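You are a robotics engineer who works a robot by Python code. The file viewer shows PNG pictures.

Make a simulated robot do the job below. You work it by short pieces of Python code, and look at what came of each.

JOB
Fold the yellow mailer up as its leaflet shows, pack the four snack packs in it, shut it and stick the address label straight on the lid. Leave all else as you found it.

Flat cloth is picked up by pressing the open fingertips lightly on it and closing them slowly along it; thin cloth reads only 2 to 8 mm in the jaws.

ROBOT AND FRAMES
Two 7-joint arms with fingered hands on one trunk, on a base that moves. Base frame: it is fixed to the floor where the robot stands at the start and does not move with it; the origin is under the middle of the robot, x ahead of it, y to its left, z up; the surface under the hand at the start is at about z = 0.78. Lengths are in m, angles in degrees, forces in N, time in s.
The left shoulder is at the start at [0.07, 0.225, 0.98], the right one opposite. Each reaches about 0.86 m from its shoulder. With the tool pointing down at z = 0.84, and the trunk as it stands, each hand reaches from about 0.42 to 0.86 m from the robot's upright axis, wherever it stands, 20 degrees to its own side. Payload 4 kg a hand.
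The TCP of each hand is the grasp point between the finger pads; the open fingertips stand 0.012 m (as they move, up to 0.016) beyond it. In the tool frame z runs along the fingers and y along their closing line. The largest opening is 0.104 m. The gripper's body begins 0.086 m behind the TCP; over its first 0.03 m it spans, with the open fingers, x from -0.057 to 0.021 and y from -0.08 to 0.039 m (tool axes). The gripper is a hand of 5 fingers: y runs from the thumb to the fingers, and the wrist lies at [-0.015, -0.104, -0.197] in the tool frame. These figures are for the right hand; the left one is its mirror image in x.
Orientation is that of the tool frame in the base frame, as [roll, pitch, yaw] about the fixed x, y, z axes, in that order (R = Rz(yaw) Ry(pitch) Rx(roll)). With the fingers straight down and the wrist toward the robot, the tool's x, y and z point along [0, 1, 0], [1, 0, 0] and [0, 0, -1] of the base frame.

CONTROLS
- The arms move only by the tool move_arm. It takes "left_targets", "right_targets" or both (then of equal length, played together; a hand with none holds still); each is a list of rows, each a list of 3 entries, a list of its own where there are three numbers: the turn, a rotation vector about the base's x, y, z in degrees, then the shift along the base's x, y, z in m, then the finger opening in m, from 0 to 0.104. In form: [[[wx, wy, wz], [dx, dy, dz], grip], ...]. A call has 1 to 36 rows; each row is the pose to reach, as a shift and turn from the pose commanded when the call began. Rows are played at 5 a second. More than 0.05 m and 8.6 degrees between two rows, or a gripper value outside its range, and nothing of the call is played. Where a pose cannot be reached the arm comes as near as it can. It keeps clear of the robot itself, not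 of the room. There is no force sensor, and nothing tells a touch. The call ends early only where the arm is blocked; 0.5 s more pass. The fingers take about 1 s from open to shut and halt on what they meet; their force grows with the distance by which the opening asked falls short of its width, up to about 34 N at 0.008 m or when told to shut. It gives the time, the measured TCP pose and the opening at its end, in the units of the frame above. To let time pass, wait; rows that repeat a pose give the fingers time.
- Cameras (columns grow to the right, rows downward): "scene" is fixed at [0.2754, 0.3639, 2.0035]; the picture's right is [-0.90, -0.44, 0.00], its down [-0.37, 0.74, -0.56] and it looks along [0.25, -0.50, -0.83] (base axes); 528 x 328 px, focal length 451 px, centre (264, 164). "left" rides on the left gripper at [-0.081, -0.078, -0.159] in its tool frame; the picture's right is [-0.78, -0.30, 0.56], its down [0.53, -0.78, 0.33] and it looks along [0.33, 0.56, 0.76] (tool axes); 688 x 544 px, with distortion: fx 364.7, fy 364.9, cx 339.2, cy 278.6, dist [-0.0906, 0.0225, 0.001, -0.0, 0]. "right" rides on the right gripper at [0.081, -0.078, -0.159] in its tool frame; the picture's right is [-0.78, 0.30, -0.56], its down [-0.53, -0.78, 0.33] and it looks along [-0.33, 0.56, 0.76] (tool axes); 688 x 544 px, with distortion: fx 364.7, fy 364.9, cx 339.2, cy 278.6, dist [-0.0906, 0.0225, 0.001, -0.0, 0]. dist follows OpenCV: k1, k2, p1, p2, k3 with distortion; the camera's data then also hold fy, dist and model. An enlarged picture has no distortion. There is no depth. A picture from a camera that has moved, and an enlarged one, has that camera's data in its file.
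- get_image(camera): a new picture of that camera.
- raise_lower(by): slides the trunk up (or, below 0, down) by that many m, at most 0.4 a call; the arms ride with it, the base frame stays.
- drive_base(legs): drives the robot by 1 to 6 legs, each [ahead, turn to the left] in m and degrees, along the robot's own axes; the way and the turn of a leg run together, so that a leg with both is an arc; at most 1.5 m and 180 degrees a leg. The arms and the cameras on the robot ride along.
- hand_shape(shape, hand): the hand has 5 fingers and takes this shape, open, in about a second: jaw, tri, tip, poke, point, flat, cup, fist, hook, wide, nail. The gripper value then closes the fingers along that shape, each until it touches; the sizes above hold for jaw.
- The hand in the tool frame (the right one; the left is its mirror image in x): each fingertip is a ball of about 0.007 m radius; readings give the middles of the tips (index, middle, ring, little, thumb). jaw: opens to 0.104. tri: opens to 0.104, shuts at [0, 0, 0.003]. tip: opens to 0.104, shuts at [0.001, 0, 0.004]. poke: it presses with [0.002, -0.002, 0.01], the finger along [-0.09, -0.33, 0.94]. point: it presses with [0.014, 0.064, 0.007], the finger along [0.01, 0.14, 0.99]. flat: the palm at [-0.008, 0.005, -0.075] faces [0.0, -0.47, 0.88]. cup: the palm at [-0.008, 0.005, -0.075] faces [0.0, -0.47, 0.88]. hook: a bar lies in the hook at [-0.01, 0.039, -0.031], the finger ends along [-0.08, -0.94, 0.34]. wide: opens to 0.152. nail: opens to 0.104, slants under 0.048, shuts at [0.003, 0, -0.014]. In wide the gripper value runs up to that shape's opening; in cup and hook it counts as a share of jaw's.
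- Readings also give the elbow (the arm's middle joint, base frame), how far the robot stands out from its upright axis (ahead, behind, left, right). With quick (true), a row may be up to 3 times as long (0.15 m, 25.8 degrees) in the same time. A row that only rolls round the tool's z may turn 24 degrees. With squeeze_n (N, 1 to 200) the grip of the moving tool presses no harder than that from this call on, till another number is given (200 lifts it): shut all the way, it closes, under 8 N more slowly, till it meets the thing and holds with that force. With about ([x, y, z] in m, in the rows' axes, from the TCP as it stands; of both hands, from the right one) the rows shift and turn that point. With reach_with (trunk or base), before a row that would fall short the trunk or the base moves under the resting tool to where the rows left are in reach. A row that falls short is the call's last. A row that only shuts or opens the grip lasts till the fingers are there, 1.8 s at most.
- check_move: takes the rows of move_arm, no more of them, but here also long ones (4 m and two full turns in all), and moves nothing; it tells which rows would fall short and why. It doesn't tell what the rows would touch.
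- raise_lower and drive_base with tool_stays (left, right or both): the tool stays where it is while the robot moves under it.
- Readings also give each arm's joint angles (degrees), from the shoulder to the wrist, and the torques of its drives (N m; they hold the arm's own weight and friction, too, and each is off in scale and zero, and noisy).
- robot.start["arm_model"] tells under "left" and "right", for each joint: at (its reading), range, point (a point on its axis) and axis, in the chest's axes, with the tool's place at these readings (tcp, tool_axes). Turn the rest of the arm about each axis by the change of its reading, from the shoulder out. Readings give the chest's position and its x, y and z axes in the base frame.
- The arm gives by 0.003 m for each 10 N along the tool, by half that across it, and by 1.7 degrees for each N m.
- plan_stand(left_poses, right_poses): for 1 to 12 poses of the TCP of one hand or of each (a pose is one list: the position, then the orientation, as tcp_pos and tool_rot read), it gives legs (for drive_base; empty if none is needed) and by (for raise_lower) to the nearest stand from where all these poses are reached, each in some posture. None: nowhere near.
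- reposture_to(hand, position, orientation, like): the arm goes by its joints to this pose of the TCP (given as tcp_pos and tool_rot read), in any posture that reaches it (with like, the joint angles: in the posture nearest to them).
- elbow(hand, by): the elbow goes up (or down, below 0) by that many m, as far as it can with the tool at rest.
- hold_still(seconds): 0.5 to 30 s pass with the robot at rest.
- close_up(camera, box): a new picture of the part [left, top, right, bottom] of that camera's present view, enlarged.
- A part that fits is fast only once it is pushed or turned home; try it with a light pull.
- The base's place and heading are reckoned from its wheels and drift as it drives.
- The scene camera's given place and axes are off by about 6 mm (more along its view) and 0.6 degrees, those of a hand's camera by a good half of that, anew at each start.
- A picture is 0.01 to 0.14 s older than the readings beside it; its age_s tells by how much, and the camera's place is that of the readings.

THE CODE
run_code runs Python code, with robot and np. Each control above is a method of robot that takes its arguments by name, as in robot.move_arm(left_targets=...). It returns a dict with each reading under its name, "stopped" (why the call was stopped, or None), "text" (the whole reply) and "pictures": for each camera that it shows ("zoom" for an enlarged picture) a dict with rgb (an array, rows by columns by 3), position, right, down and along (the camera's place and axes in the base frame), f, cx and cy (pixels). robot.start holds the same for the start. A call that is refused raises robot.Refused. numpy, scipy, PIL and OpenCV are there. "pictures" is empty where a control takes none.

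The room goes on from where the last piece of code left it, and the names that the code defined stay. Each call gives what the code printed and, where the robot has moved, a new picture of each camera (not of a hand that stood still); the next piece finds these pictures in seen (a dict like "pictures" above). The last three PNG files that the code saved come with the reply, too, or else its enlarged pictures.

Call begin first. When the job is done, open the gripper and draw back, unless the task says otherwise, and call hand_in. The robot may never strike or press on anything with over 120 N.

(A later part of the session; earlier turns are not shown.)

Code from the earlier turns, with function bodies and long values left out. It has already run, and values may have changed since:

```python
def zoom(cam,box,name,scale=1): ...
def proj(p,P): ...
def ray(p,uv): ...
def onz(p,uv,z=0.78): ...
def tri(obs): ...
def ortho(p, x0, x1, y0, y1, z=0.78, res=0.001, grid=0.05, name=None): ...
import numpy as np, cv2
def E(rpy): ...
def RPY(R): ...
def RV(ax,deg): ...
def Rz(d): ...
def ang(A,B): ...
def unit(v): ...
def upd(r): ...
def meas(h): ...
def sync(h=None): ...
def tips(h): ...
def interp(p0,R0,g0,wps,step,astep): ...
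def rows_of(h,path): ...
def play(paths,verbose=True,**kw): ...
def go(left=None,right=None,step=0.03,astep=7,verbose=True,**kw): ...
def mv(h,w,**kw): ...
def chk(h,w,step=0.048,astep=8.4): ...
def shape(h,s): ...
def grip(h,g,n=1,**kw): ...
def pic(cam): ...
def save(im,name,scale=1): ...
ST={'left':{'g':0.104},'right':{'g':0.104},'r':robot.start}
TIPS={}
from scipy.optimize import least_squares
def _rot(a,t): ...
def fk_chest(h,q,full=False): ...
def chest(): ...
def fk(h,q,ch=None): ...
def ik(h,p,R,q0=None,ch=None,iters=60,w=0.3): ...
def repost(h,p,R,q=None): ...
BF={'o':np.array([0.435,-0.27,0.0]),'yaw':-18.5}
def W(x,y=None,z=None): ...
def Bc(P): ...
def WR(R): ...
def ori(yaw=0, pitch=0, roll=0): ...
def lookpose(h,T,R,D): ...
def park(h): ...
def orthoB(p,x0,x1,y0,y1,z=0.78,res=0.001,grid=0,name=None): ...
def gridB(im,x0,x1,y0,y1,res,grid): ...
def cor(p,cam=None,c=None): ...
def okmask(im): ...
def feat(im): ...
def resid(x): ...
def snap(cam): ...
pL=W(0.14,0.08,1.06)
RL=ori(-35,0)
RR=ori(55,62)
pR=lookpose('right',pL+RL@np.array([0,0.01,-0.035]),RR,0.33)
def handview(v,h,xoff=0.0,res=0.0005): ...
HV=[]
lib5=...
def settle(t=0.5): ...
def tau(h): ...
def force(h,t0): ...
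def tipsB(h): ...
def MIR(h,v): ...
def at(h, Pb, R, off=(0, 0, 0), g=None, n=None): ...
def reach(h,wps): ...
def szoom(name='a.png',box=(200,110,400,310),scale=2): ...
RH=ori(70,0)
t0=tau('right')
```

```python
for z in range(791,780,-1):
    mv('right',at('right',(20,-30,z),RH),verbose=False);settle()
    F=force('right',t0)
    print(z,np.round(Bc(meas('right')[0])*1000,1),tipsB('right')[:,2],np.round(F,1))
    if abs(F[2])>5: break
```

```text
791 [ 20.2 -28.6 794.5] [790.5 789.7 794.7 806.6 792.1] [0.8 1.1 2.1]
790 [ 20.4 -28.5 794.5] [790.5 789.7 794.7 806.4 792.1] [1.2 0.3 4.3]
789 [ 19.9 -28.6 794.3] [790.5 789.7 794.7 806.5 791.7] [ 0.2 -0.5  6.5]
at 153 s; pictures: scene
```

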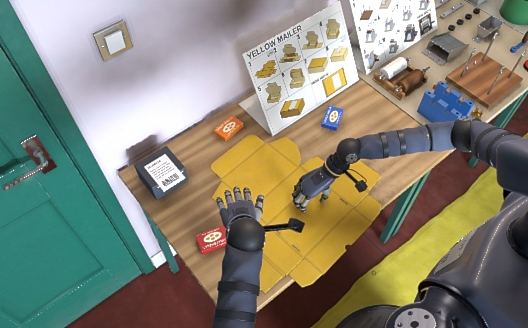

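```python
lib6=r'''
ZC=782.3
def _m(P): return [(x,-y) for x,y in P]
PAN={}
def _pan(n,par,poly,h0,ax): PAN[n]=dict(par=par,poly=np.array([(x,y,0) for x,y in poly],float),h=np.array([h0[0],h0[1],0.]),ax=np.array(ax,float))
_pan('base',None,[(-74.5,-116),(74,-116),(74,116),(-74.5,116)],(0,0),(0,0,1))
_pan('F','base',[(-74.5,-113),(-74.5,113),(-146.5,113),(-146.5,14),(-134,0),(-146.5,-14),(-146.5,-113)],(-74.5,0),(0,1,0))
_pan('B','base',[(74,-113),(74,113),(146.5,113),(146.5,-113)],(74,0),(0,-1,0))
_pan('lid','B',[(146.5,-104),(146.5,104),(291.5,104),(291.5,-104)],(146.5,0),(0,-1,0))
_pan('tuck','lid',[(291.5,-101),(291.5,101),(345,101),(356,96),(360.5,84),(360.5,-84),(356,-96),(345,-101)],(291.5,0),(0,-1,0))
for sfx,s in (('L',1),('R',-1)):
    f=(lambda P:P) if s==1 else _m
    _pan('eF'+sfx,'F',f([(-77.5,113),(-77.5,178),(-82,183),(-129,183),(-142,158),(-144.5,113)]),(0,113*s),(s,0,0))
    _pan('eB'+sfx,'B',f([(77.5,113),(77.5,178),(82,183),(129,183),(142,158),(144.5,113)]),(0,113*s),(s,0,0))
    _pan('d'+sfx,'lid',f([(150,104),(154,122),(168,141),(188,157),(210,169),(263,169),(286,104)]),(0,104*s),(s,0,0))
    _pan('S'+sfx,'base',f([(-75.5,116),(75,116),(75,189),(-75.5,189)]),(0,116*s),(s,0,0))
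    _pan('T'+sfx,'S'+sfx,f([(-72,189),(71.5,189),(71.5,195.5),(-72,195.5)]),(0,189*s),(s,0,0))
    _pan('I'+sfx,'T'+sfx,f([(-72,195.5),(71.5,195.5),(68.5,267),(54,267),(52,271),(27,271),(25,267),(-25,267),(-27,271),(-52,271),(-54,267),(-69,267)]),(0,195.5*s),(s,0,0))
ANG={k:0. for k in PAN}
def xf(n,A=None):
    A={**ANG,**(A or {})};p=PAN[n]
    if p['par'] is None: return A.get('R0',np.eye(3)),np.array([0,0,ZC])+A.get('t0',0)
    R,t=xf(p['par'],A);Ri=_rot(p['ax'],np.radians(A[n]))
    return R@Ri,t+R@(p['h']-Ri@p['h'])
def pp(n,P,A=None):
    # flat coords (x,y,normal offset: + = inner side) -> box mm
    R,t=xf(n,A);return np.asarray(P,float)@R.T+t
def draw(v,A=None,names=None,col=(255,0,0),scale=1,im=None):
    im=np.ascontiguousarray(v['rgb'] if im is None else im).copy()
    if scale!=1: im=cv2.resize(im,None,fx=scale,fy=scale,interpolation=cv2.INTER_CUBIC)
    for n in (names or PAN):
        P=pp(n,PAN[n]['poly'],A)
        for a,b in zip(P,np.roll(P,-1,0)):
            uv=(proj(v,W(np.linspace(a,b,12)/1000))+0.5)*scale-0.5
            uv=uv[~np.isnan(uv).any(1)]
            if len(uv)>1: cv2.polylines(im,[np.round(uv*16).astype(np.int32)],False,col,1,cv2.LINE_AA,4)
    return im
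def fitang(v,n,P,uv,A=None,joint=None,rng=(-30,200)):
    joint=joint or n;ts=np.arange(rng[0],rng[1],0.25)
    e=np.array([np.linalg.norm(proj(v,W(pp(n,P,{**(A or {}),joint:t})/1000))-uv) for t in ts]);i=np.nanargmin(e);return float(ts[i]),round(float(e[i]),1)
'''
open('lib6.py','w').write(lib6);exec(lib6)
print(ST['r']['left_fingertips'])
FM=np.array([-0.0113,0.1003,-0.013])  # flat: middle tip (right-hand numbers)
RF=ori(-20,0)
def fpt(th,r=58,y=35): return pp('F',(-74.5-r,y,-8),{'F':th})
w=[at('left',(-150,60,900),RF,FM),at('left',(-170,35,830),RF,FM),at('left',(-170,35,768),RF,FM),at('left',(-134,35,764),RF,FM)]
print(reach('left',w),reach('left',[at('left',fpt(t),RF,FM) for t in (0,45,90,130)]))
print(chk('left',w))
```

```text
[[-0.0122, 0.0958, -0.0239], [0.0112, 0.106, -0.0198], [0.0332, 0.0976, -0.0235], [0.0548, 0.0748, -0.0359], [-0.0403, 0.0574, -0.0462]]
['X21', '11', '22', '24'] ['22', '15', '15', '20']
left hand would fall short: row 1, 2, 3 (row 1: joint 4 at its end (1 is at the shoulder); short by 0.194 m and 8.0 degrees; another posture of the arm reaches the last pose; with reach_with the robot looks for a place from which the rows are in reach)
left fingertips at the last pose, as now bent (base frame): [[0.302, -0.207, 0.774], [0.325, -0.196, 0.769], [0.332, -0.173, 0.774], [0.328, -0.142, 0.786], [0.254, -0.205, 0.797]]
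at 153 s; pictures: scene
```

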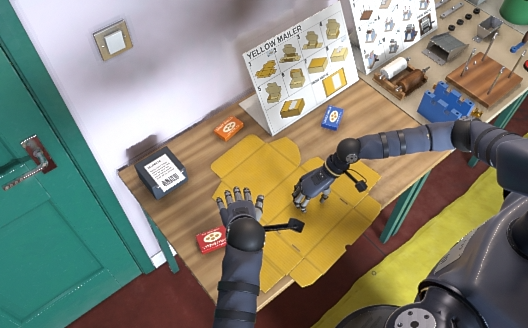

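```python
mv('right',at('right',(20,-30,880),RH))
r=upd(robot.drive_base(legs=[[-0.09,0]]));print(r['stopped'],r['robot x, y, heading']);settle(1);sync()
print(Bc(meas('left')[0]),Bc(meas('right')[0]))
go(left=(W(0.02,0.16,1.0),ori(-35,0)),right=(W(0.02,-0.12,0.95),ori(50,0)))
vl=snap('left');vr=snap('right')
save(np.hstack([draw(vl),draw(vr)]),'a.png')
```

```text
right pos [ 0.4442 -0.3048  0.8817] err mm [0.4 1.5 1.7] deg 0.3 gap 0.0501 q [53.7, 35.5, -70.9, 95.2, 72.9, -53.9, -20.2]
None [-0.1013, -0.0472, -20.5]
[-0.0858  0.2565  1.0491] [-0.0673 -0.0263  0.8826]
left pos [ 0.5031 -0.1284  0.9996] err mm [-2.  -1.9 -0.4] deg 0.2 gap 0.096 q [59.4, 39.5, -57.6, 98.5, 57.9, -68.6, 16.6]
right pos [ 0.4132 -0.3905  0.9504] err mm [-1.5  0.9  0.4] deg 0.3 gap 0.0501 q [60.2, 40.3, -63.9, 87.6, 74.5, -58.1, -12.0]
at 160 s; pictures: scene, right, left, a.png
```

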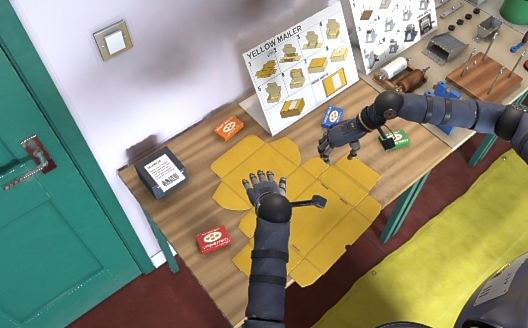

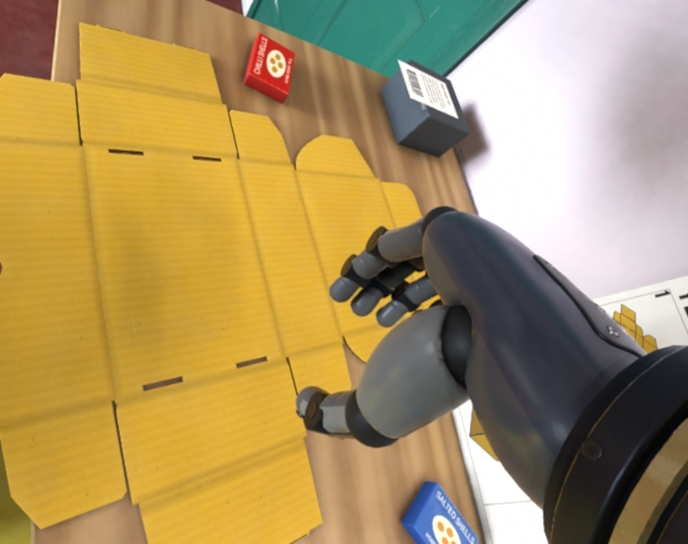

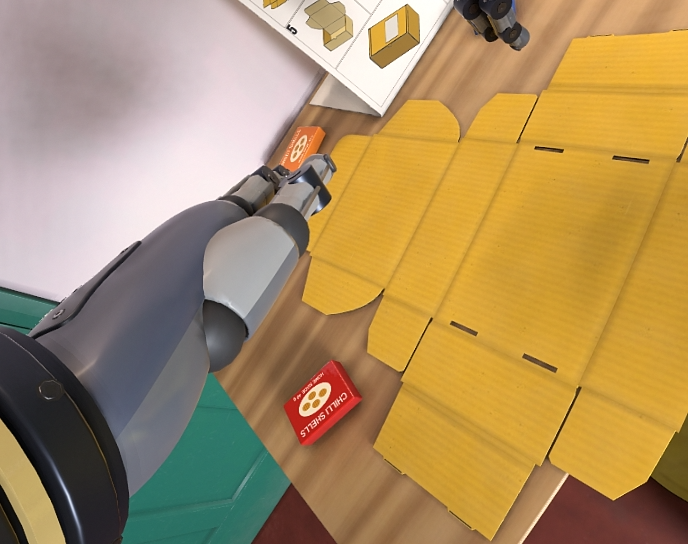

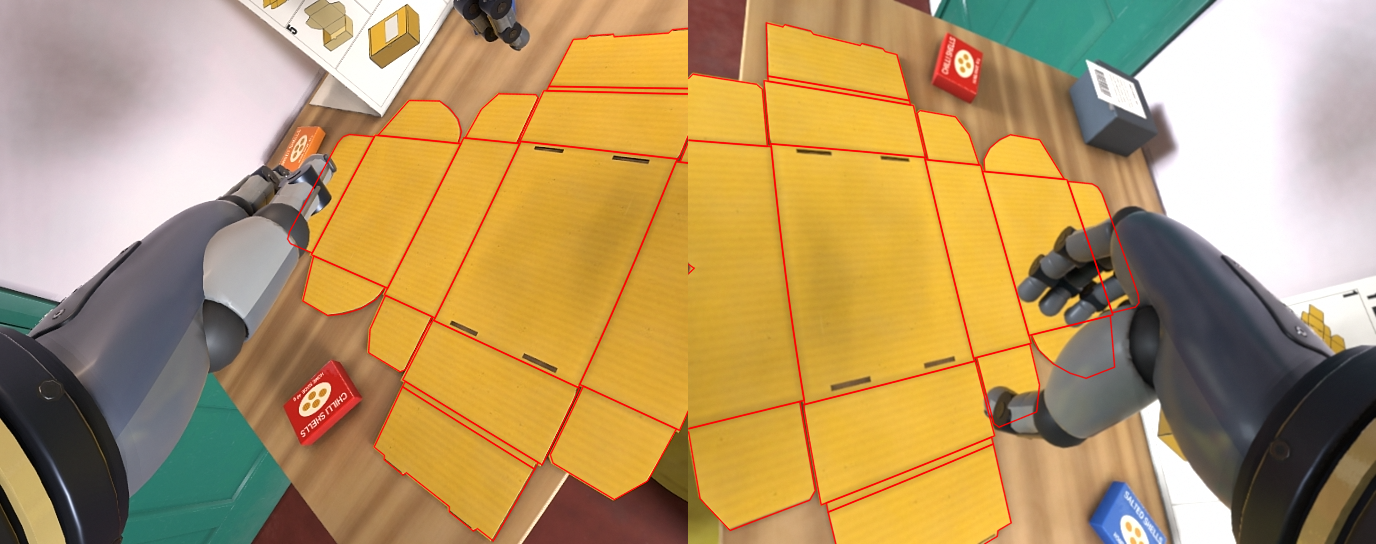

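```python
lib7=r'''
def press(h,F=6,d=(0,0,-1),maxd=0.014,st=0.001,t0=None,quiet=True):
    settle(0.6);t0=tau(h) if t0 is None else t0;dw=Rz(BF['yaw'])@unit(d);p0=ST[h]['p'].copy();s=0;f=0
    while s<maxd:
        s+=st;mv(h,(p0+dw*s,None),verbose=False);settle()
        f=-force(h,t0)@unit(d)
        if not quiet: print(round(s*1000,1),np.round(Bc(meas(h)[0])*1000,1),np.round(force(h,t0),1))
        if f>=F: break
    print('press',h,'moved',round(s*1000,1),'F',np.round(force(h,t0),1),'tips z',tipsB(h)[:,2]);ST[h]['t0']=t0
    return f
def tipoff(h,i): return MIR(h,ST['r'][h+'_fingertips'][i])
def state(h): print(h,'tcp',np.round(Bc(meas(h)[0])*1000,1),'cmd',np.round(Bc(ST[h]['p'])*1000,1),'gap',ST['r'][h+'_finger_gap'],'tips',tipsB(h).tolist())
'''
open('lib7.py','w').write(lib7);exec(lib7)
RH=ori(60,0)
mv('right',[at('right',(25,-35,850),RH),at('right',(25,-35,798),RH)])
press('right',8)
FM=tipoff('left',1);print(FM)
RF=ori(-28,-5)
w=[at('left',(-120,80,900),RF,FM),at('left',(-175,40,830),RF,FM),at('left',(-175,35,768),RF,FM),at('left',(-136,35,762),RF,FM)]
print(reach('left',w),reach('left',[at('left',fpt(t),RF,FM) for t in (0,45,90,130)]))
t=chk('left',w);print(t)
if 'fall short' not in t:
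    mv('left',w[:3]);state('left')
```

```text
right pos [ 0.4469 -0.3133  0.7996] err mm [ 0.  -0.7  1.6] deg 0.4 gap 0.0501 q [51.7, 22.2, -68.5, 63.8, 75.6, -46.1, -32.4]
press right moved 7.0 F [-0.3 -3.  10.3] tips z [791.3 790.9 794.8 807.1 792.3]
[-0.0112  0.106  -0.0198]
['9', '14', '25', '30'] ['28', '23', '25', '32']
every row is in reach
left fingertips at the last pose, as now bent (base frame): [[0.292, -0.204, 0.767], [0.316, -0.196, 0.761], [0.326, -0.175, 0.767], [0.328, -0.144, 0.781], [0.247, -0.197, 0.793]]
left pos [ 0.1963 -0.1138  0.758 ] err mm [-2.3 -2.7  0.5] deg 0.3 gap 0.096 q [21.8, 34.7, -82.2, 119.4, -1.5, -70.7, 60.7]
left tcp [-276.4   72.2  758. ] cmd [-275.    75.5  757.5] gap 0.096 tips [[-195.8, 16.0, 773.6], [-176.2, 32.1, 768.7], [-173.1, 55.3, 773.1], [-182.2, 84.5, 787.5], [-241.1, 8.0, 799.1]]
at 175 s; pictures: scene, right, left
```

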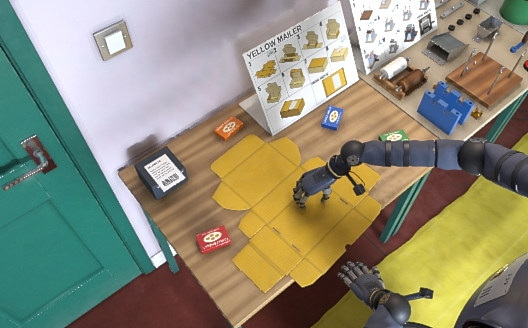

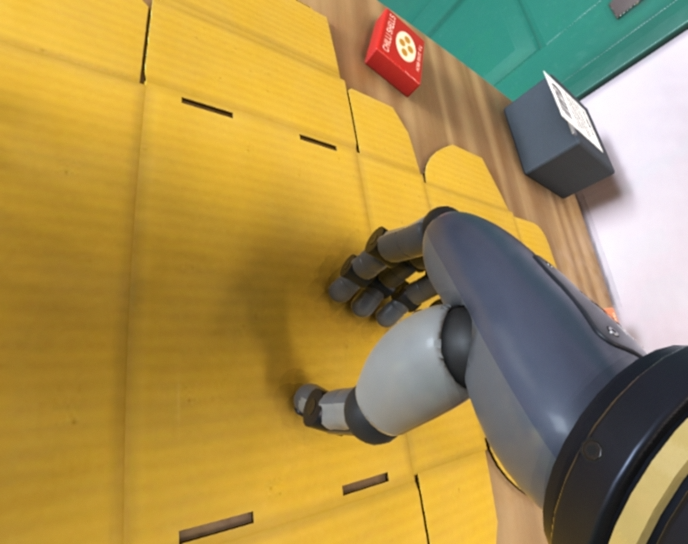

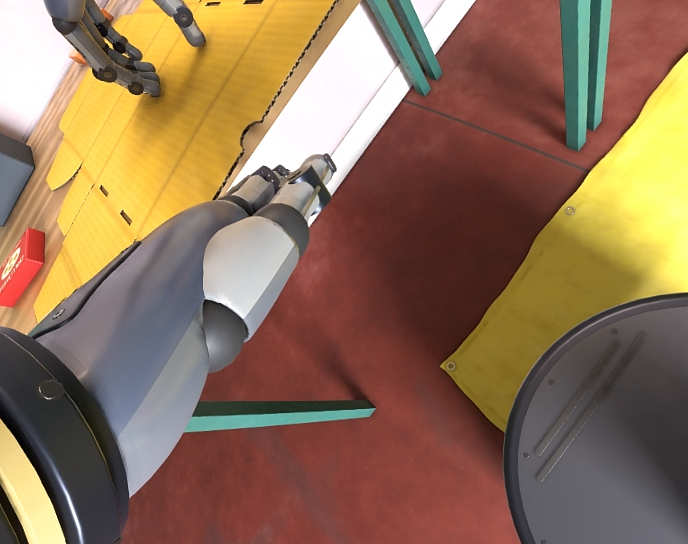

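```python
lib8=r'''
def pushpose(h,n,P,R,A,idx=(0,1,2,3),ref=1,side=-1,rad=8.0):
    # tip `ref` over flat point P of panel n at angles A; nearest of tips idx touches the face (side -1 outer, +1 inner)
    T=np.array(ST['r'][h+'_fingertips'])@R.T@Rz(BF['yaw'])*1000
    Rn,t=xf(n,A);N=Rn[:,2]*side
    rel=T[list(idx)]-T[ref];dmin=(rel@N).min()
    c=pp(n,(P[0],P[1],0),A)+N*(rad-dmin)
    return (W((c-T[ref])/1000),R,None,None)
'''
open('lib8.py','w').write(lib8);exec(lib8)
mv('left',[at('left',(-170,35,750),RF,FM),at('left',(-131,35,750),RF,FM)],step=0.015)
settle(0.7);t0=tau('left')
for th in (0,15,30,45,60,75,90):
    mv('left',pushpose('left','F',(-130,35),RF,{'F':th}),step=0.008,verbose=False);settle()
    print(th,np.round(force('left',t0),1),tipsB('left')[1],np.round(force('right',ST['right']['t0']),1))
v=snap('right');vl=snap('left');save(np.hstack([draw(vl,{'F':90}),draw(v,{'F':90})]),'a.png')
```

```text
left pos [ 0.2382 -0.1265  0.74  ] err mm [-2.1 -1.2  0.5] deg 0.4 gap 0.096 q [25.4, 33.4, -80.7, 111.6, 3.4, -64.6, 58.6]
0 [ 0.4 -1.  -1.6] [-129.5   33.6  754.4] [ 1.7 -0.4  8.8]
15 [ 0.  -0.5 -2.4] [-135.6   34.2  772.3] [ 1.2 -1.4  9.7]
30 [-0.7 -0.1 -2.1] [-134.1   34.2  790.9] [ 1.2 -0.2 12.5]
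45 [-1.4 -0.6 -4.3] [-127.    32.8  809.4] [ 4.2 -0.9 12. ]
60 [-2.4  0.7 -1.2] [-115.6   33.2  821.3] [ 3.6 -0.9 11.7]
75 [-3.1  0.8 -1.2] [-100.9   34.2  832. ] [ 3.2 -0.8 10.9]
90 [-2.8  0.2 -1.2] [-88.3  33.1 838.1] [2.4 0.6 9.4]
at 188 s; pictures: scene, left, a.png
```

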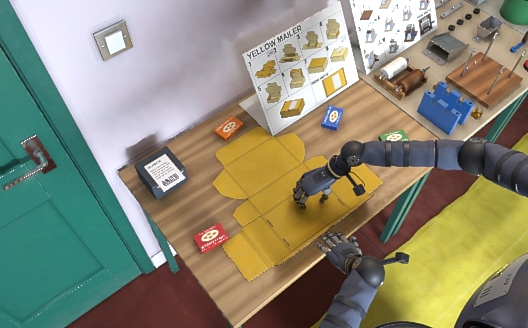

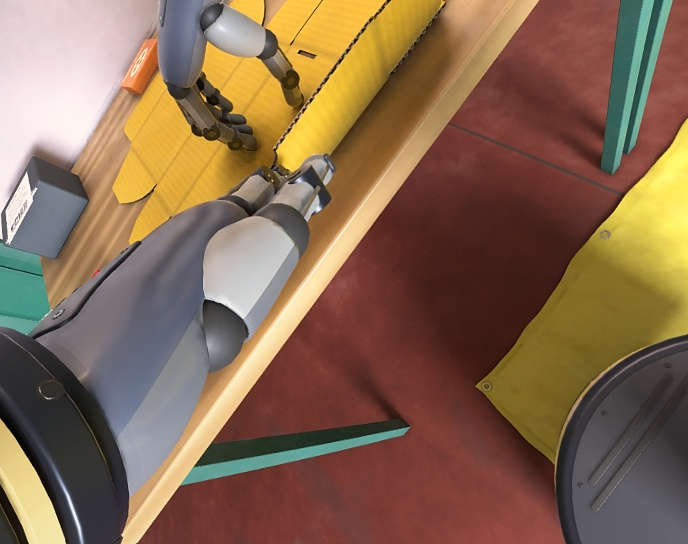

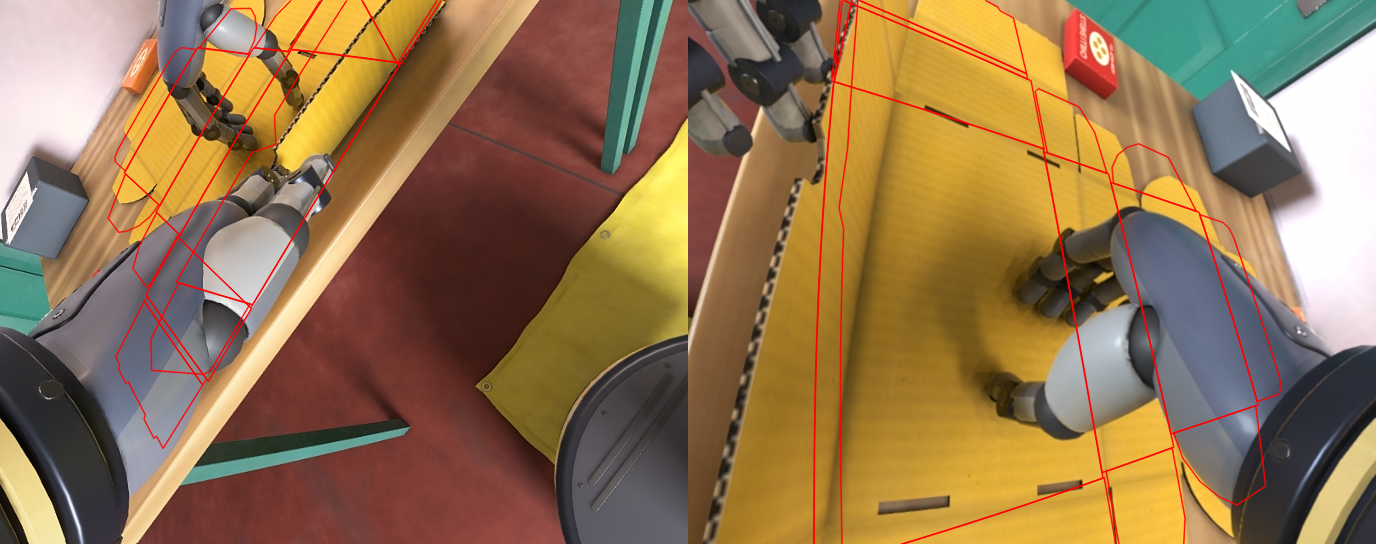

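```python
mv('left',[at('left',(-125,35,830),RF,FM),at('left',(-160,35,830),RF,FM)],step=0.01)
mv('left',[at('left',(-130,120,930),RF,FM),(W(0.0,0.17,1.0),ori(-35,-5))])
vl=snap('left');vr=snap('right')
sz=szoom('a.png',(190,110,400,310))
```

```text
left pos [ 0.212  -0.116   0.8194] err mm [-0.8 -0.  -0.1] deg 0.3 gap 0.096 q [27.5, 35.6, -79.7, 127.9, 6.1, -79.1, 58.9]
left pos [ 0.4913 -0.1097  1.002 ] err mm [1.9 0.8 2. ] deg 0.2 gap 0.096 q [61.4, 40.6, -59.2, 99.2, 60.9, -73.2, 17.0]
at 195 s; pictures: scene, left, a.png
```

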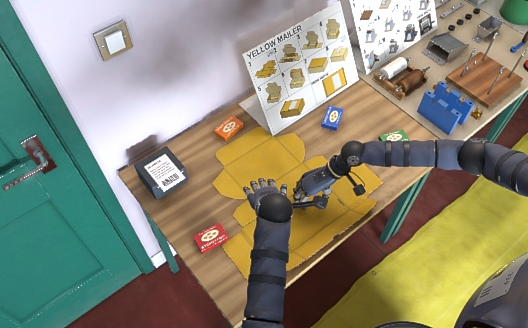

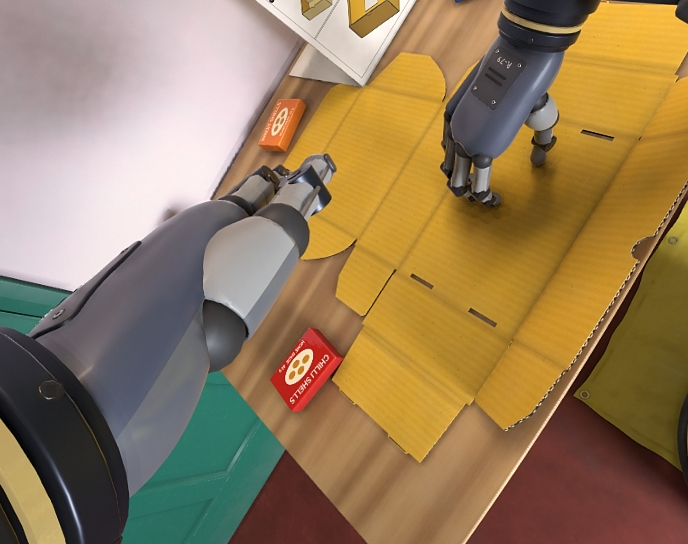

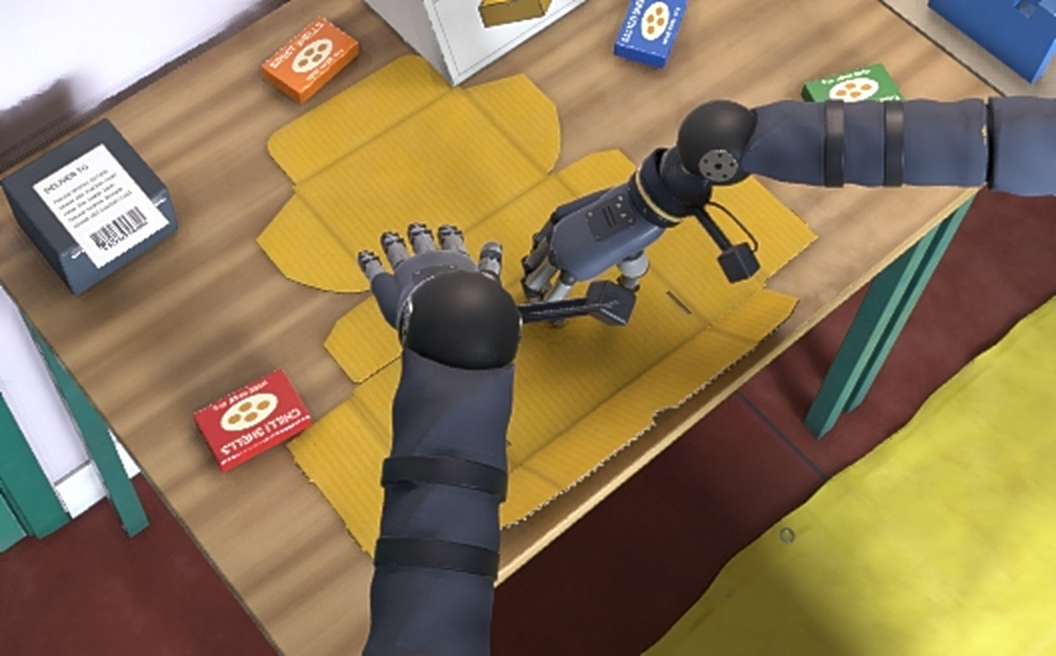

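```python
lib9=r'''
TF={'o':W(0,0,0).copy(),'yaw':BF['yaw']} if 'TF' not in globals() else TF   # first place of the blank = table frame
def Tc(P): return (np.asarray(P,float)-TF['o'])@Rz(TF['yaw'])
def TW(p): return TF['o']+np.asarray(p,float)@Rz(TF['yaw']).T
def fit(obs,keys=(),pose=True,apply=True):
    o0=BF['o'].copy();y0=BF['yaw'];keys=list(keys)
    def setp(x):
        BF['o']=o0+np.array([x[0],x[1],0])/1000*pose;BF['yaw']=y0+x[2]*pose;return dict(zip(keys,x[3:]))
    def f(x):
        A=setp(x);return np.concatenate([proj(v,W(pp(n,(P[0],P[1],P[2] if len(P)>2 else 1.0),A)/1000))-np.array(uv) for v,n,P,uv in obs]+[x[:3]*1e-3])
    s=least_squares(f,np.r_[0,0,0,[ANG[k] for k in keys]],loss='soft_l1');A=setp(s.x)
    print('box in table frame',np.round(Tc(BF['o'])[:2]*1000,1),'yaw',round(BF['yaw']-TF['yaw'],2),{k:round(float(a),1) for k,a in A.items()},'res',np.round(np.hypot(*s.fun[:-3].reshape(-1,2).T),1))
    if apply: ANG.update(A)
    else: BF['o']=o0;BF['yaw']=y0
    return A
SL={'LF':(-39,109.7),'LB':(40,109.7),'RF':(-39.5,-109.7),'RB':(39.5,-109.7)}
def slots(v,show=False):
    # dark slot blobs near the model's slots
    im=orthoB(v,-0.13,0.13,-0.18,0.18,z=0.7825,res=0.0005).astype(np.float32)
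    g=im[...,0]+im[...,1]-im[...,2];bg=cv2.morphologyEx(g,cv2.MORPH_CLOSE,np.ones((21,21),np.uint8))
    m=((g<0.72*bg)&(bg>200)).astype(np.uint8);n,lab,st,ce=cv2.connectedComponentsWithStats(m);out=[]
    for i in range(1,n):
        yx=np.argwhere(lab==i)
        if len(yx)<150: continue
        ev=np.sqrt(np.linalg.eigvalsh(np.cov(yx.T))*12)*0.5
        c=np.array([130-ce[i][1]*0.5,180-ce[i][0]*0.5])
        if 26<ev[1]<36 and 2<ev[0]<8:
            k=min(SL,key=lambda k:np.hypot(*(c-SL[k])))
            if np.hypot(*(c-SL[k]))<36: out.append((v,'base',(*SL[k],0.3),proj(v,W(c[0]/1000,c[1]/1000,0.7825))))
    return out
'''
open('lib9.py','w').write(lib9);exec(lib9)
ANG['F']=45
ob=slots(vl)+slots(vr);print(len(ob))
fit(ob+[(vl,'F',(-146.5,14),(634,259)),(vl,'F',(-146.5,-14),(656,236))],['F'])
save(np.hstack([draw(vl),draw(vr)]),'a.png')
```

```text
7
box in table frame [18.7  1.9] yaw -7.65 {'F': 41.6} res [0.4 1.1 1.1 1.6 0.9 1.8 0.7 2.9 5.3]
at 195 s; pictures: a.png
```

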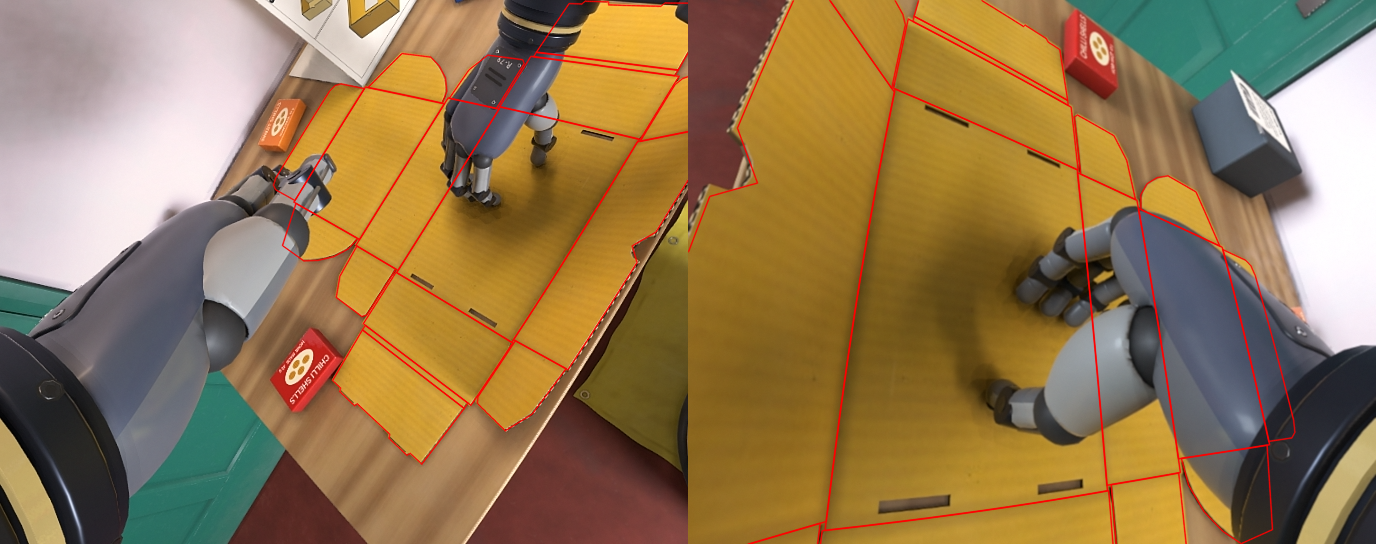

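```python
p0,R0=ST['right']['p'].copy(),ST['right']['R'].copy()
settle();print(force('right',ST['right']['t0']));state('right')
d=Rz(TF['yaw'])@np.array([-0.020,0.008,0])
mv('right',(p0+d/2,Rz(2)@R0),step=0.003,astep=1);settle();print(force('right',ST['right']['t0']))
mv('right',(p0+d,Rz(4)@R0),step=0.003,astep=1);settle();print(force('right',ST['right']['t0']))
vl=snap('left');vr=snap('right');ob=slots(vl)+slots(vr);print(len(ob));fit(ob)
zoom('right',[280,220,440,346],'a.png')
```

```text
[ 0.5985 -0.1251  8.8884]
right tcp [  9.3 -37.  794.7] cmd [ 11.1 -35.7 791. ] gap 0.0476 tips [[15.6, -6.1, 790.8], [31.4, -11.3, 790.1], [46.4, -18.3, 794.4], [61.5, -21.7, 806.8], [-1.9, -65.1, 793.2]]
right pos [ 0.4388 -0.306   0.7947] err mm [ 0.1 -0.4  3.7] deg 0.5 gap 0.0492 q [50.6, 22.6, -68.6, 65.2, 75.3, -45.6, -33.8]
[ 3.761  -1.7245  9.3783]
right pos [ 0.4305 -0.3005  0.7947] err mm [-0.  -1.9  3.7] deg 0.4 gap 0.049 q [50.0, 23.3, -68.8, 67.2, 75.6, -46.1, -34.8]
[ 3.8121 -1.4135 10.0706]
7
box in table frame [18.9  2.5] yaw -7.64 {} res [0.5 0.8 0.9 1.2 0.8 1.1 0.1]
at 200 s; pictures: scene, right, a.png
```

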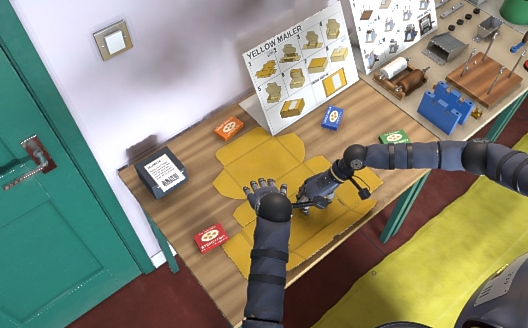

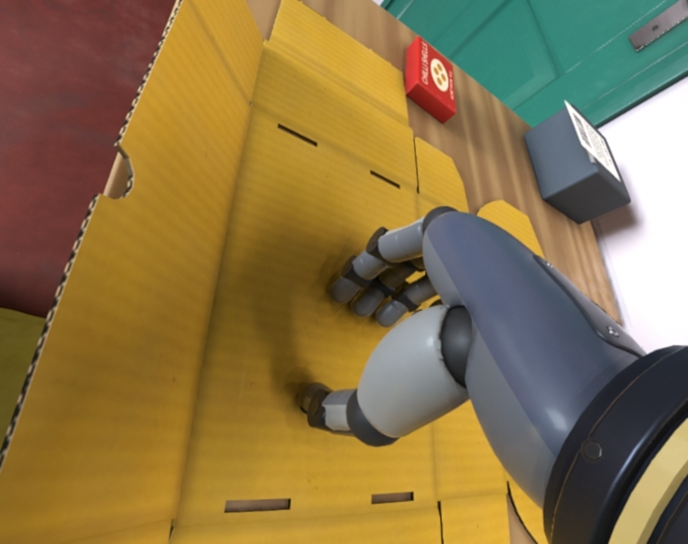

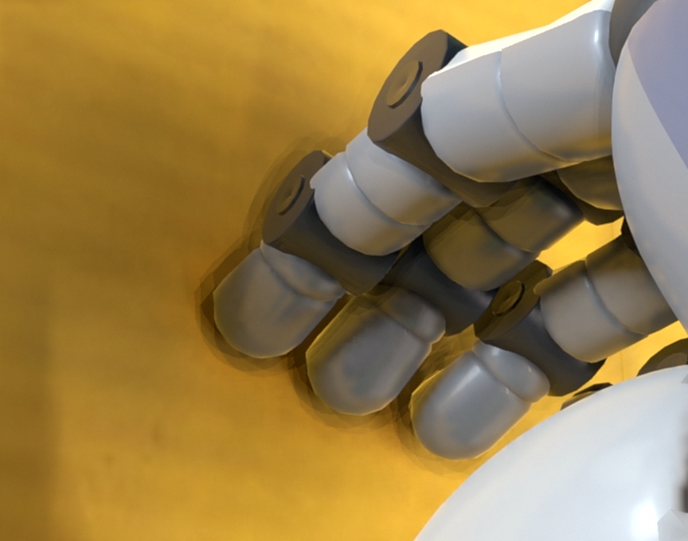

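```python
mv('right',(ST['right']['p']+[0,0,0.04],None))
shape('right','wide');settle(1);print(ST['r']['right_fingertips'],ST['r']['right_finger_gap'])
RH=ori(80,0)
T=np.array(ST['r']['right_fingertips']);zt=T[:,2].max()*1000
print(reach('right',[at('right',(5,0,790+zt),RH)]))
mv('right',[at('right',(5,0,830),RH),at('right',(5,0,790+zt+3),RH)])
press('right',10,quiet=False);state('right')
save(pic('left'),'a.png')
```

```text
right pos [ 0.4278 -0.3003  0.829 ] err mm [-2.7 -1.7 -2. ] deg 0.3 gap 0.0501 q [53.2, 26.1, -69.8, 73.3, 75.4, -49.2, -29.5]
[[0.0061, 0.0834, -0.0128], [-0.0119, 0.0825, -0.0134], [-0.0268, 0.0844, -0.0172], [-0.0459, 0.078, -0.0373], [-0.0004, -0.0836, -0.0155]] 0.1517
['36']
right pos [ 0.4551 -0.2768  0.7809] err mm [-2.6  0.6  0.7] deg 0.3 gap 0.1517 q [52.5, 14.0, -67.8, 52.1, 83.6, -50.0, -52.1]
1.0 [  2.   -1.5 779.4] [-0.3 -0.8  0.2]
2.0 [  2.8  -1.  778.6] [-0.3 -0.3  0.5]
3.0 [  2.6  -1.1 778.4] [-0.3 -0.5  0.4]
4.0 [  3.9  -0.4 776.4] [-0.2 -0.5  0. ]
5.0 [  4.1  -0.2 776. ] [ 0.2 -0.2  3. ]
6.0 [  2.6  -2.1 776.1] [ 0.4 -1.5  5.5]
7.0 [  2.3  -2.2 776. ] [ 0.7 -0.6  7. ]
8.0 [  3.4  -1.7 776. ] [ 0.9 -0.5  7.6]
9.0 [  3.6  -1.5 776. ] [-0.  -2.  10.6]
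press right moved 9.0 F [-0.  -2.  10.6] tips z [790.1 790.7 794.6 814.7 791.2]
right tcp [  3.6  -1.5 776. ] cmd [  5.    0.  771.2] gap 0.1515 tips [[12.3, 81.5, 790.1], [29.2, 77.9, 790.7], [44.8, 76.6, 794.6], [62.3, 66.6, 814.7], [-11.0, -84.8, 791.2]]
at 213 s; pictures: scene, right, a.png
```

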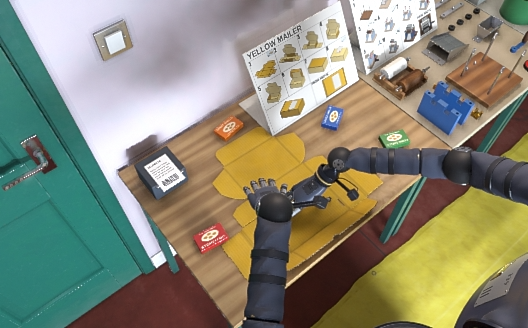

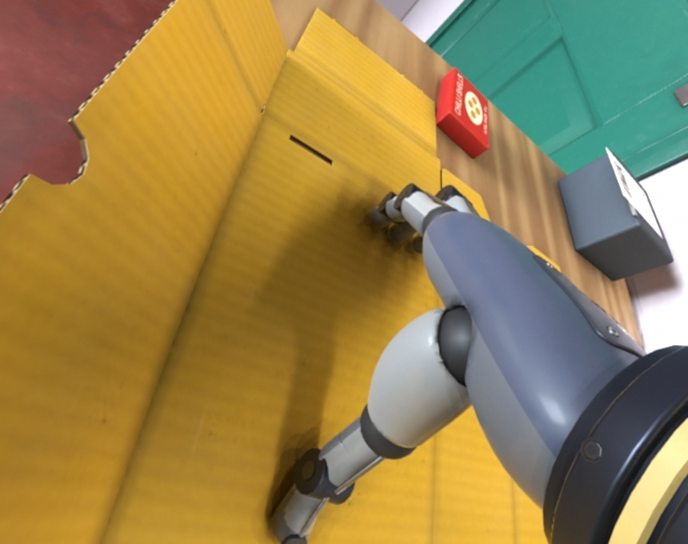

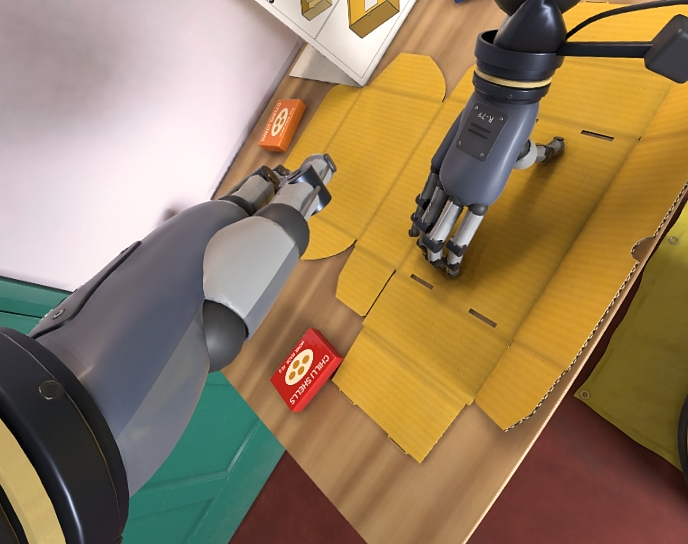

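```python
p0,R0=ST['right']['p'].copy(),ST['right']['R'].copy()
d=Rz(TF['yaw'])@np.array([-0.026,0.008,0])
mv('right',(p0+d/2,Rz(2.5)@R0),step=0.003,astep=1);settle();print(force('right',ST['right']['t0']))
mv('right',(p0+d,Rz(5)@R0),step=0.003,astep=1);settle();print(force('right',ST['right']['t0']))
vl=snap('left');vr=snap('right');ob=slots(vl)+slots(vr);print(len(ob));fit(ob);state('right')
save(np.hstack([draw(vl),draw(vr)]),'a.png')
```

```text
right pos [ 0.4469 -0.2713  0.7753] err mm [ 0.2 -1.9  4.1] deg 0.9 gap 0.1515 q [51.0, 14.3, -67.2, 53.2, 83.9, -49.8, -54.6]
[ 3.9394 -1.0953  9.4382]
right pos [ 0.4369 -0.2623  0.776 ] err mm [ 1.2 -0.8  4.8] deg 0.9 gap 0.1515 q [51.0, 15.5, -69.4, 56.1, 85.1, -49.7, -55.2]
[ 4.6949 -0.5597 10.8325]
4
box in table frame [17.   2.7] yaw -7.64 {} res [0.7 1.6 0.7 1.8]
right tcp [-18.7   4.2 776.1] cmd [-19.9   4.6 771.2] gap 0.1512 tips [[-16.7, 87.6, 790.3], [-0.2, 85.4, 790.9], [16.1, 85.3, 794.9], [34.3, 76.7, 815.0], [-26.7, -79.7, 791.7]]
at 218 s; pictures: scene, right, a.png
```

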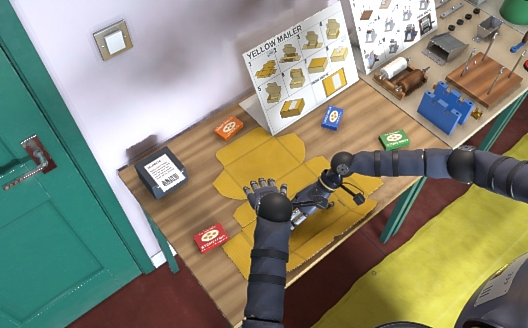

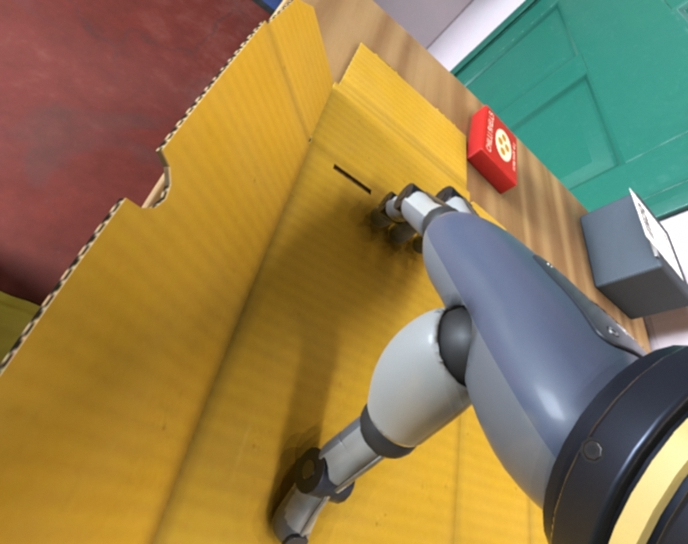

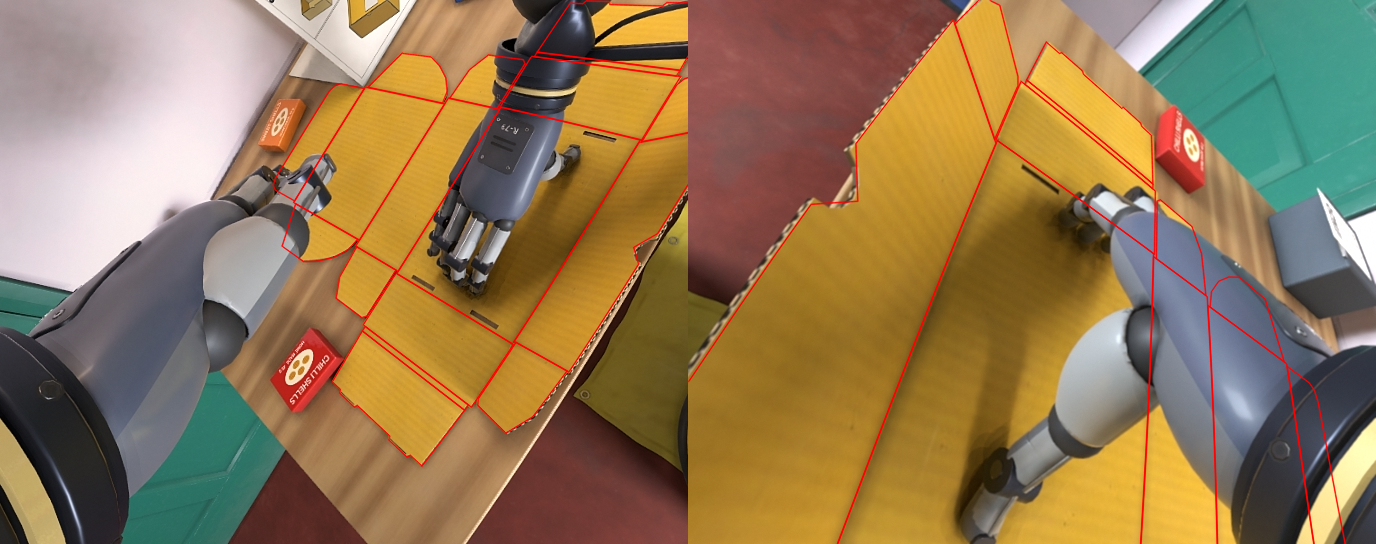

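```python
def poseT(x,y,yaw): return {'o':TW([x/1000,y/1000,0]),'yaw':TF['yaw']+yaw}
def carry(pose,B0,B1):
    Rr=Rz(B1['yaw']-B0['yaw']);return (B1['o']+Rr@(pose[0]-B0['o']),Rr@pose[1],None,None)
RH=ori(88,0)
mv('right',(ST['right']['p']+[0,0,0.012],None),verbose=False)
w0=at('right',(-67,0,779.5),RH)
mv('right',[at('right',(-45,0,779.5),RH),w0],step=0.008);settle();state('right')
B0=dict(BF);B1=poseT(-12,14,-3)
mv('right',carry(w0,B0,B1),step=0.004,astep=1);settle()
BF.update(B1)
mv('right',at('right',(5,0,790),ori(84,0)),step=0.015)
vl=snap('left');vr=snap('right');ob=slots(vl)+slots(vr);print(len(ob));fit(ob)
save(np.hstack([draw(vl),draw(vr)]),'a.png')
```

```text
right pos [ 0.3895 -0.2457  0.7792] err mm [-2.  -1.2 -0.3] deg 0.3 gap 0.1513 q [48.2, 21.6, -71.4, 70.7, 80.0, -50.0, -47.7]
right tcp [-68.1  -1.9 779.2] cmd [-67.    0.  779.5] gap 0.1513 tips [[-71.3, 81.7, 792.1], [-54.7, 80.6, 792.7], [-38.4, 81.5, 796.7], [-19.7, 74.4, 816.9], [-70.8, -85.9, 796.2]]
right pos [ 0.3629 -0.2305  0.7788] err mm [-2.6 -1.1 -0.7] deg 0.3 gap 0.1519 q [46.7, 23.6, -72.3, 76.4, 79.4, -51.0, -48.1]
right pos [ 0.4327 -0.2577  0.7903] err mm [ 0.4 -1.5  0.3] deg 0.3 gap 0.1519 q [52.4, 15.7, -69.5, 57.9, 85.9, -53.6, -56.4]
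4
box in table frame [-9.   8.1] yaw -5.11 {} res [0.3 1.  0.2 1.5]
at 227 s; pictures: scene, right, a.png
```

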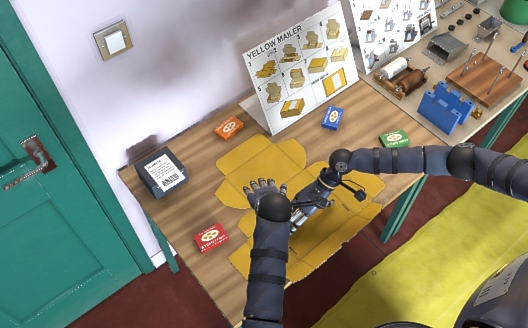

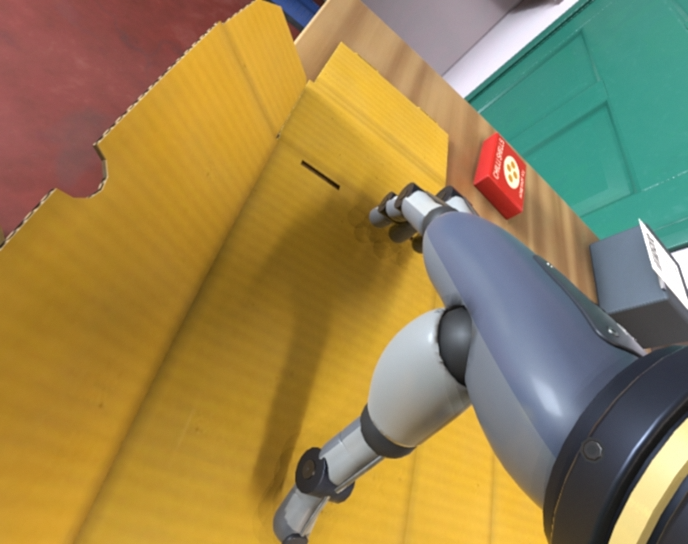

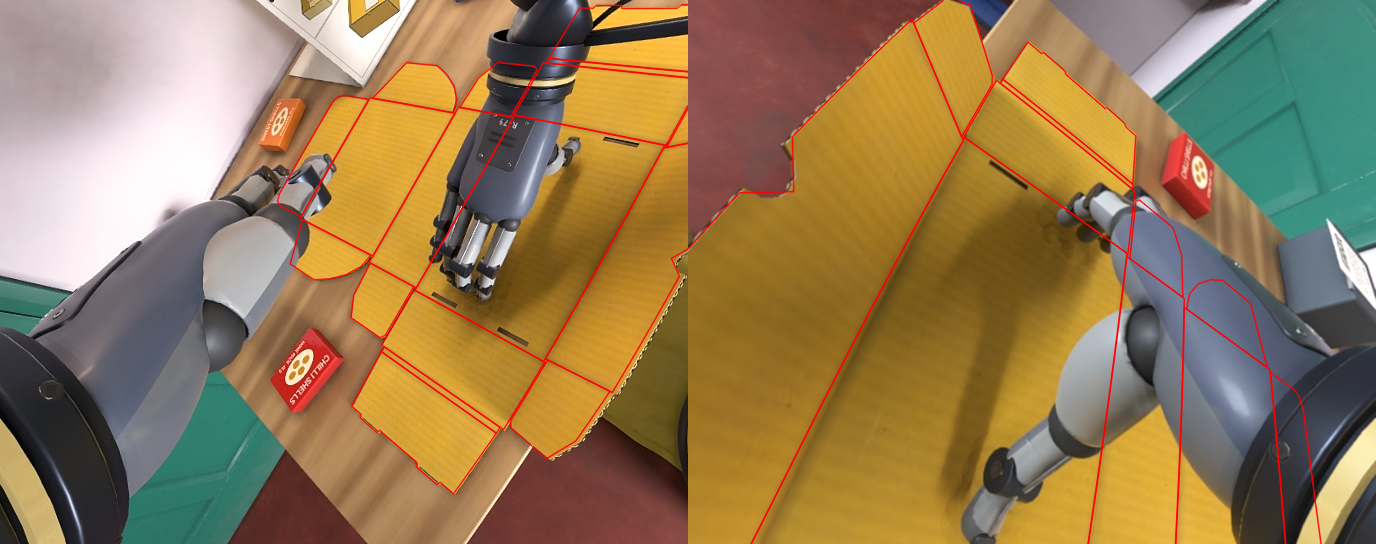

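```python
RH=ori(84,0)
mv('right',at('right',(5,0,777),RH),step=0.008)
press('right',20,st=0.0015,maxd=0.02)
RF=ori(-22,-5);FM=tipoff('left',1)
w=[at('left',(-110,90,920),RF,FM),at('left',(-165,40,850),RF,FM),at('left',(-165,25,800),RF,FM),pushpose('left','F',(-130,22),RF,{'F':30})]
print(reach('left',w))
mv('left',w,step=0.025)
settle(0.5);t0=tau('left')
mv('left',[pushpose('left','F',(-130,22),RF,{'F':th}) for th in range(38,91,8)],step=0.01,verbose=False)
settle();print(np.round(force('left',t0),1),np.round(force('right',ST['right']['t0']),1))
v1=snap('right');fit(slots(v1),apply=False)
mv('left',[pushpose('left','F',(-130,22),RF,{'F':th}) for th in range(94,119,8)],step=0.01,verbose=False)
settle();print(np.round(force('left',t0),1),np.round(force('right',ST['right']['t0']),1));state('left')
v2=snap('right');fit(slots(v2),apply=False)
mv('left',[pushpose('left','F',(-130,22),RF,{'F':th}) for th in range(110,60,-8)],step=0.01,verbose=False)
v3=snap('right');fit(slots(v3),apply=False)
save(np.hstack([draw(v2,{'F':118},['F','base']),draw(v3,{'F':90},['F','base'])]),'a.png')
```

```text
right pos [ 0.4317 -0.2631  0.7761] err mm [-1.5 -0.2 -0.9] deg 0.4 gap 0.1519 q [51.2, 15.5, -69.0, 56.0, 85.7, -52.0, -57.0]
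press right moved 13.5 F [-0.6 -6.2 22.5] tips z [790.8 789.1 793.5 813.6 788.8]
['7', '10', '19', '24']
left pos [ 0.234  -0.1176  0.7832] err mm [-0.7 -0.9 -0.5] deg 0.4 gap 0.096 q [27.9, 36.2, -80.8, 120.4, 5.7, -71.2, 59.6]
[-5.   0.6 -0.9] [ 0.2 -4.1 19.1]
box in table frame [-9.5 11.2] yaw -5.69 {} res [0.]
[-5.6  1.2  2.8] [ 2.  -3.6 20.3]
left tcp [-158.8   50.7  828.2] cmd [-158.6   51.9  825.2] gap 0.096 tips [[-73.2, 2.8, 844.4], [-58.4, 20.8, 834.7], [-53.6, 43.8, 845.6], [-66.9, 72.2, 858.3], [-117.6, -9.6, 869.5]]
box in table frame [-2.9 -0.8] yaw -16.58 {} res [0.]
box in table frame [-8.7  8.8] yaw -6.05 {} res [0.]
at 252 s; pictures: scene, right, left, a.png
```

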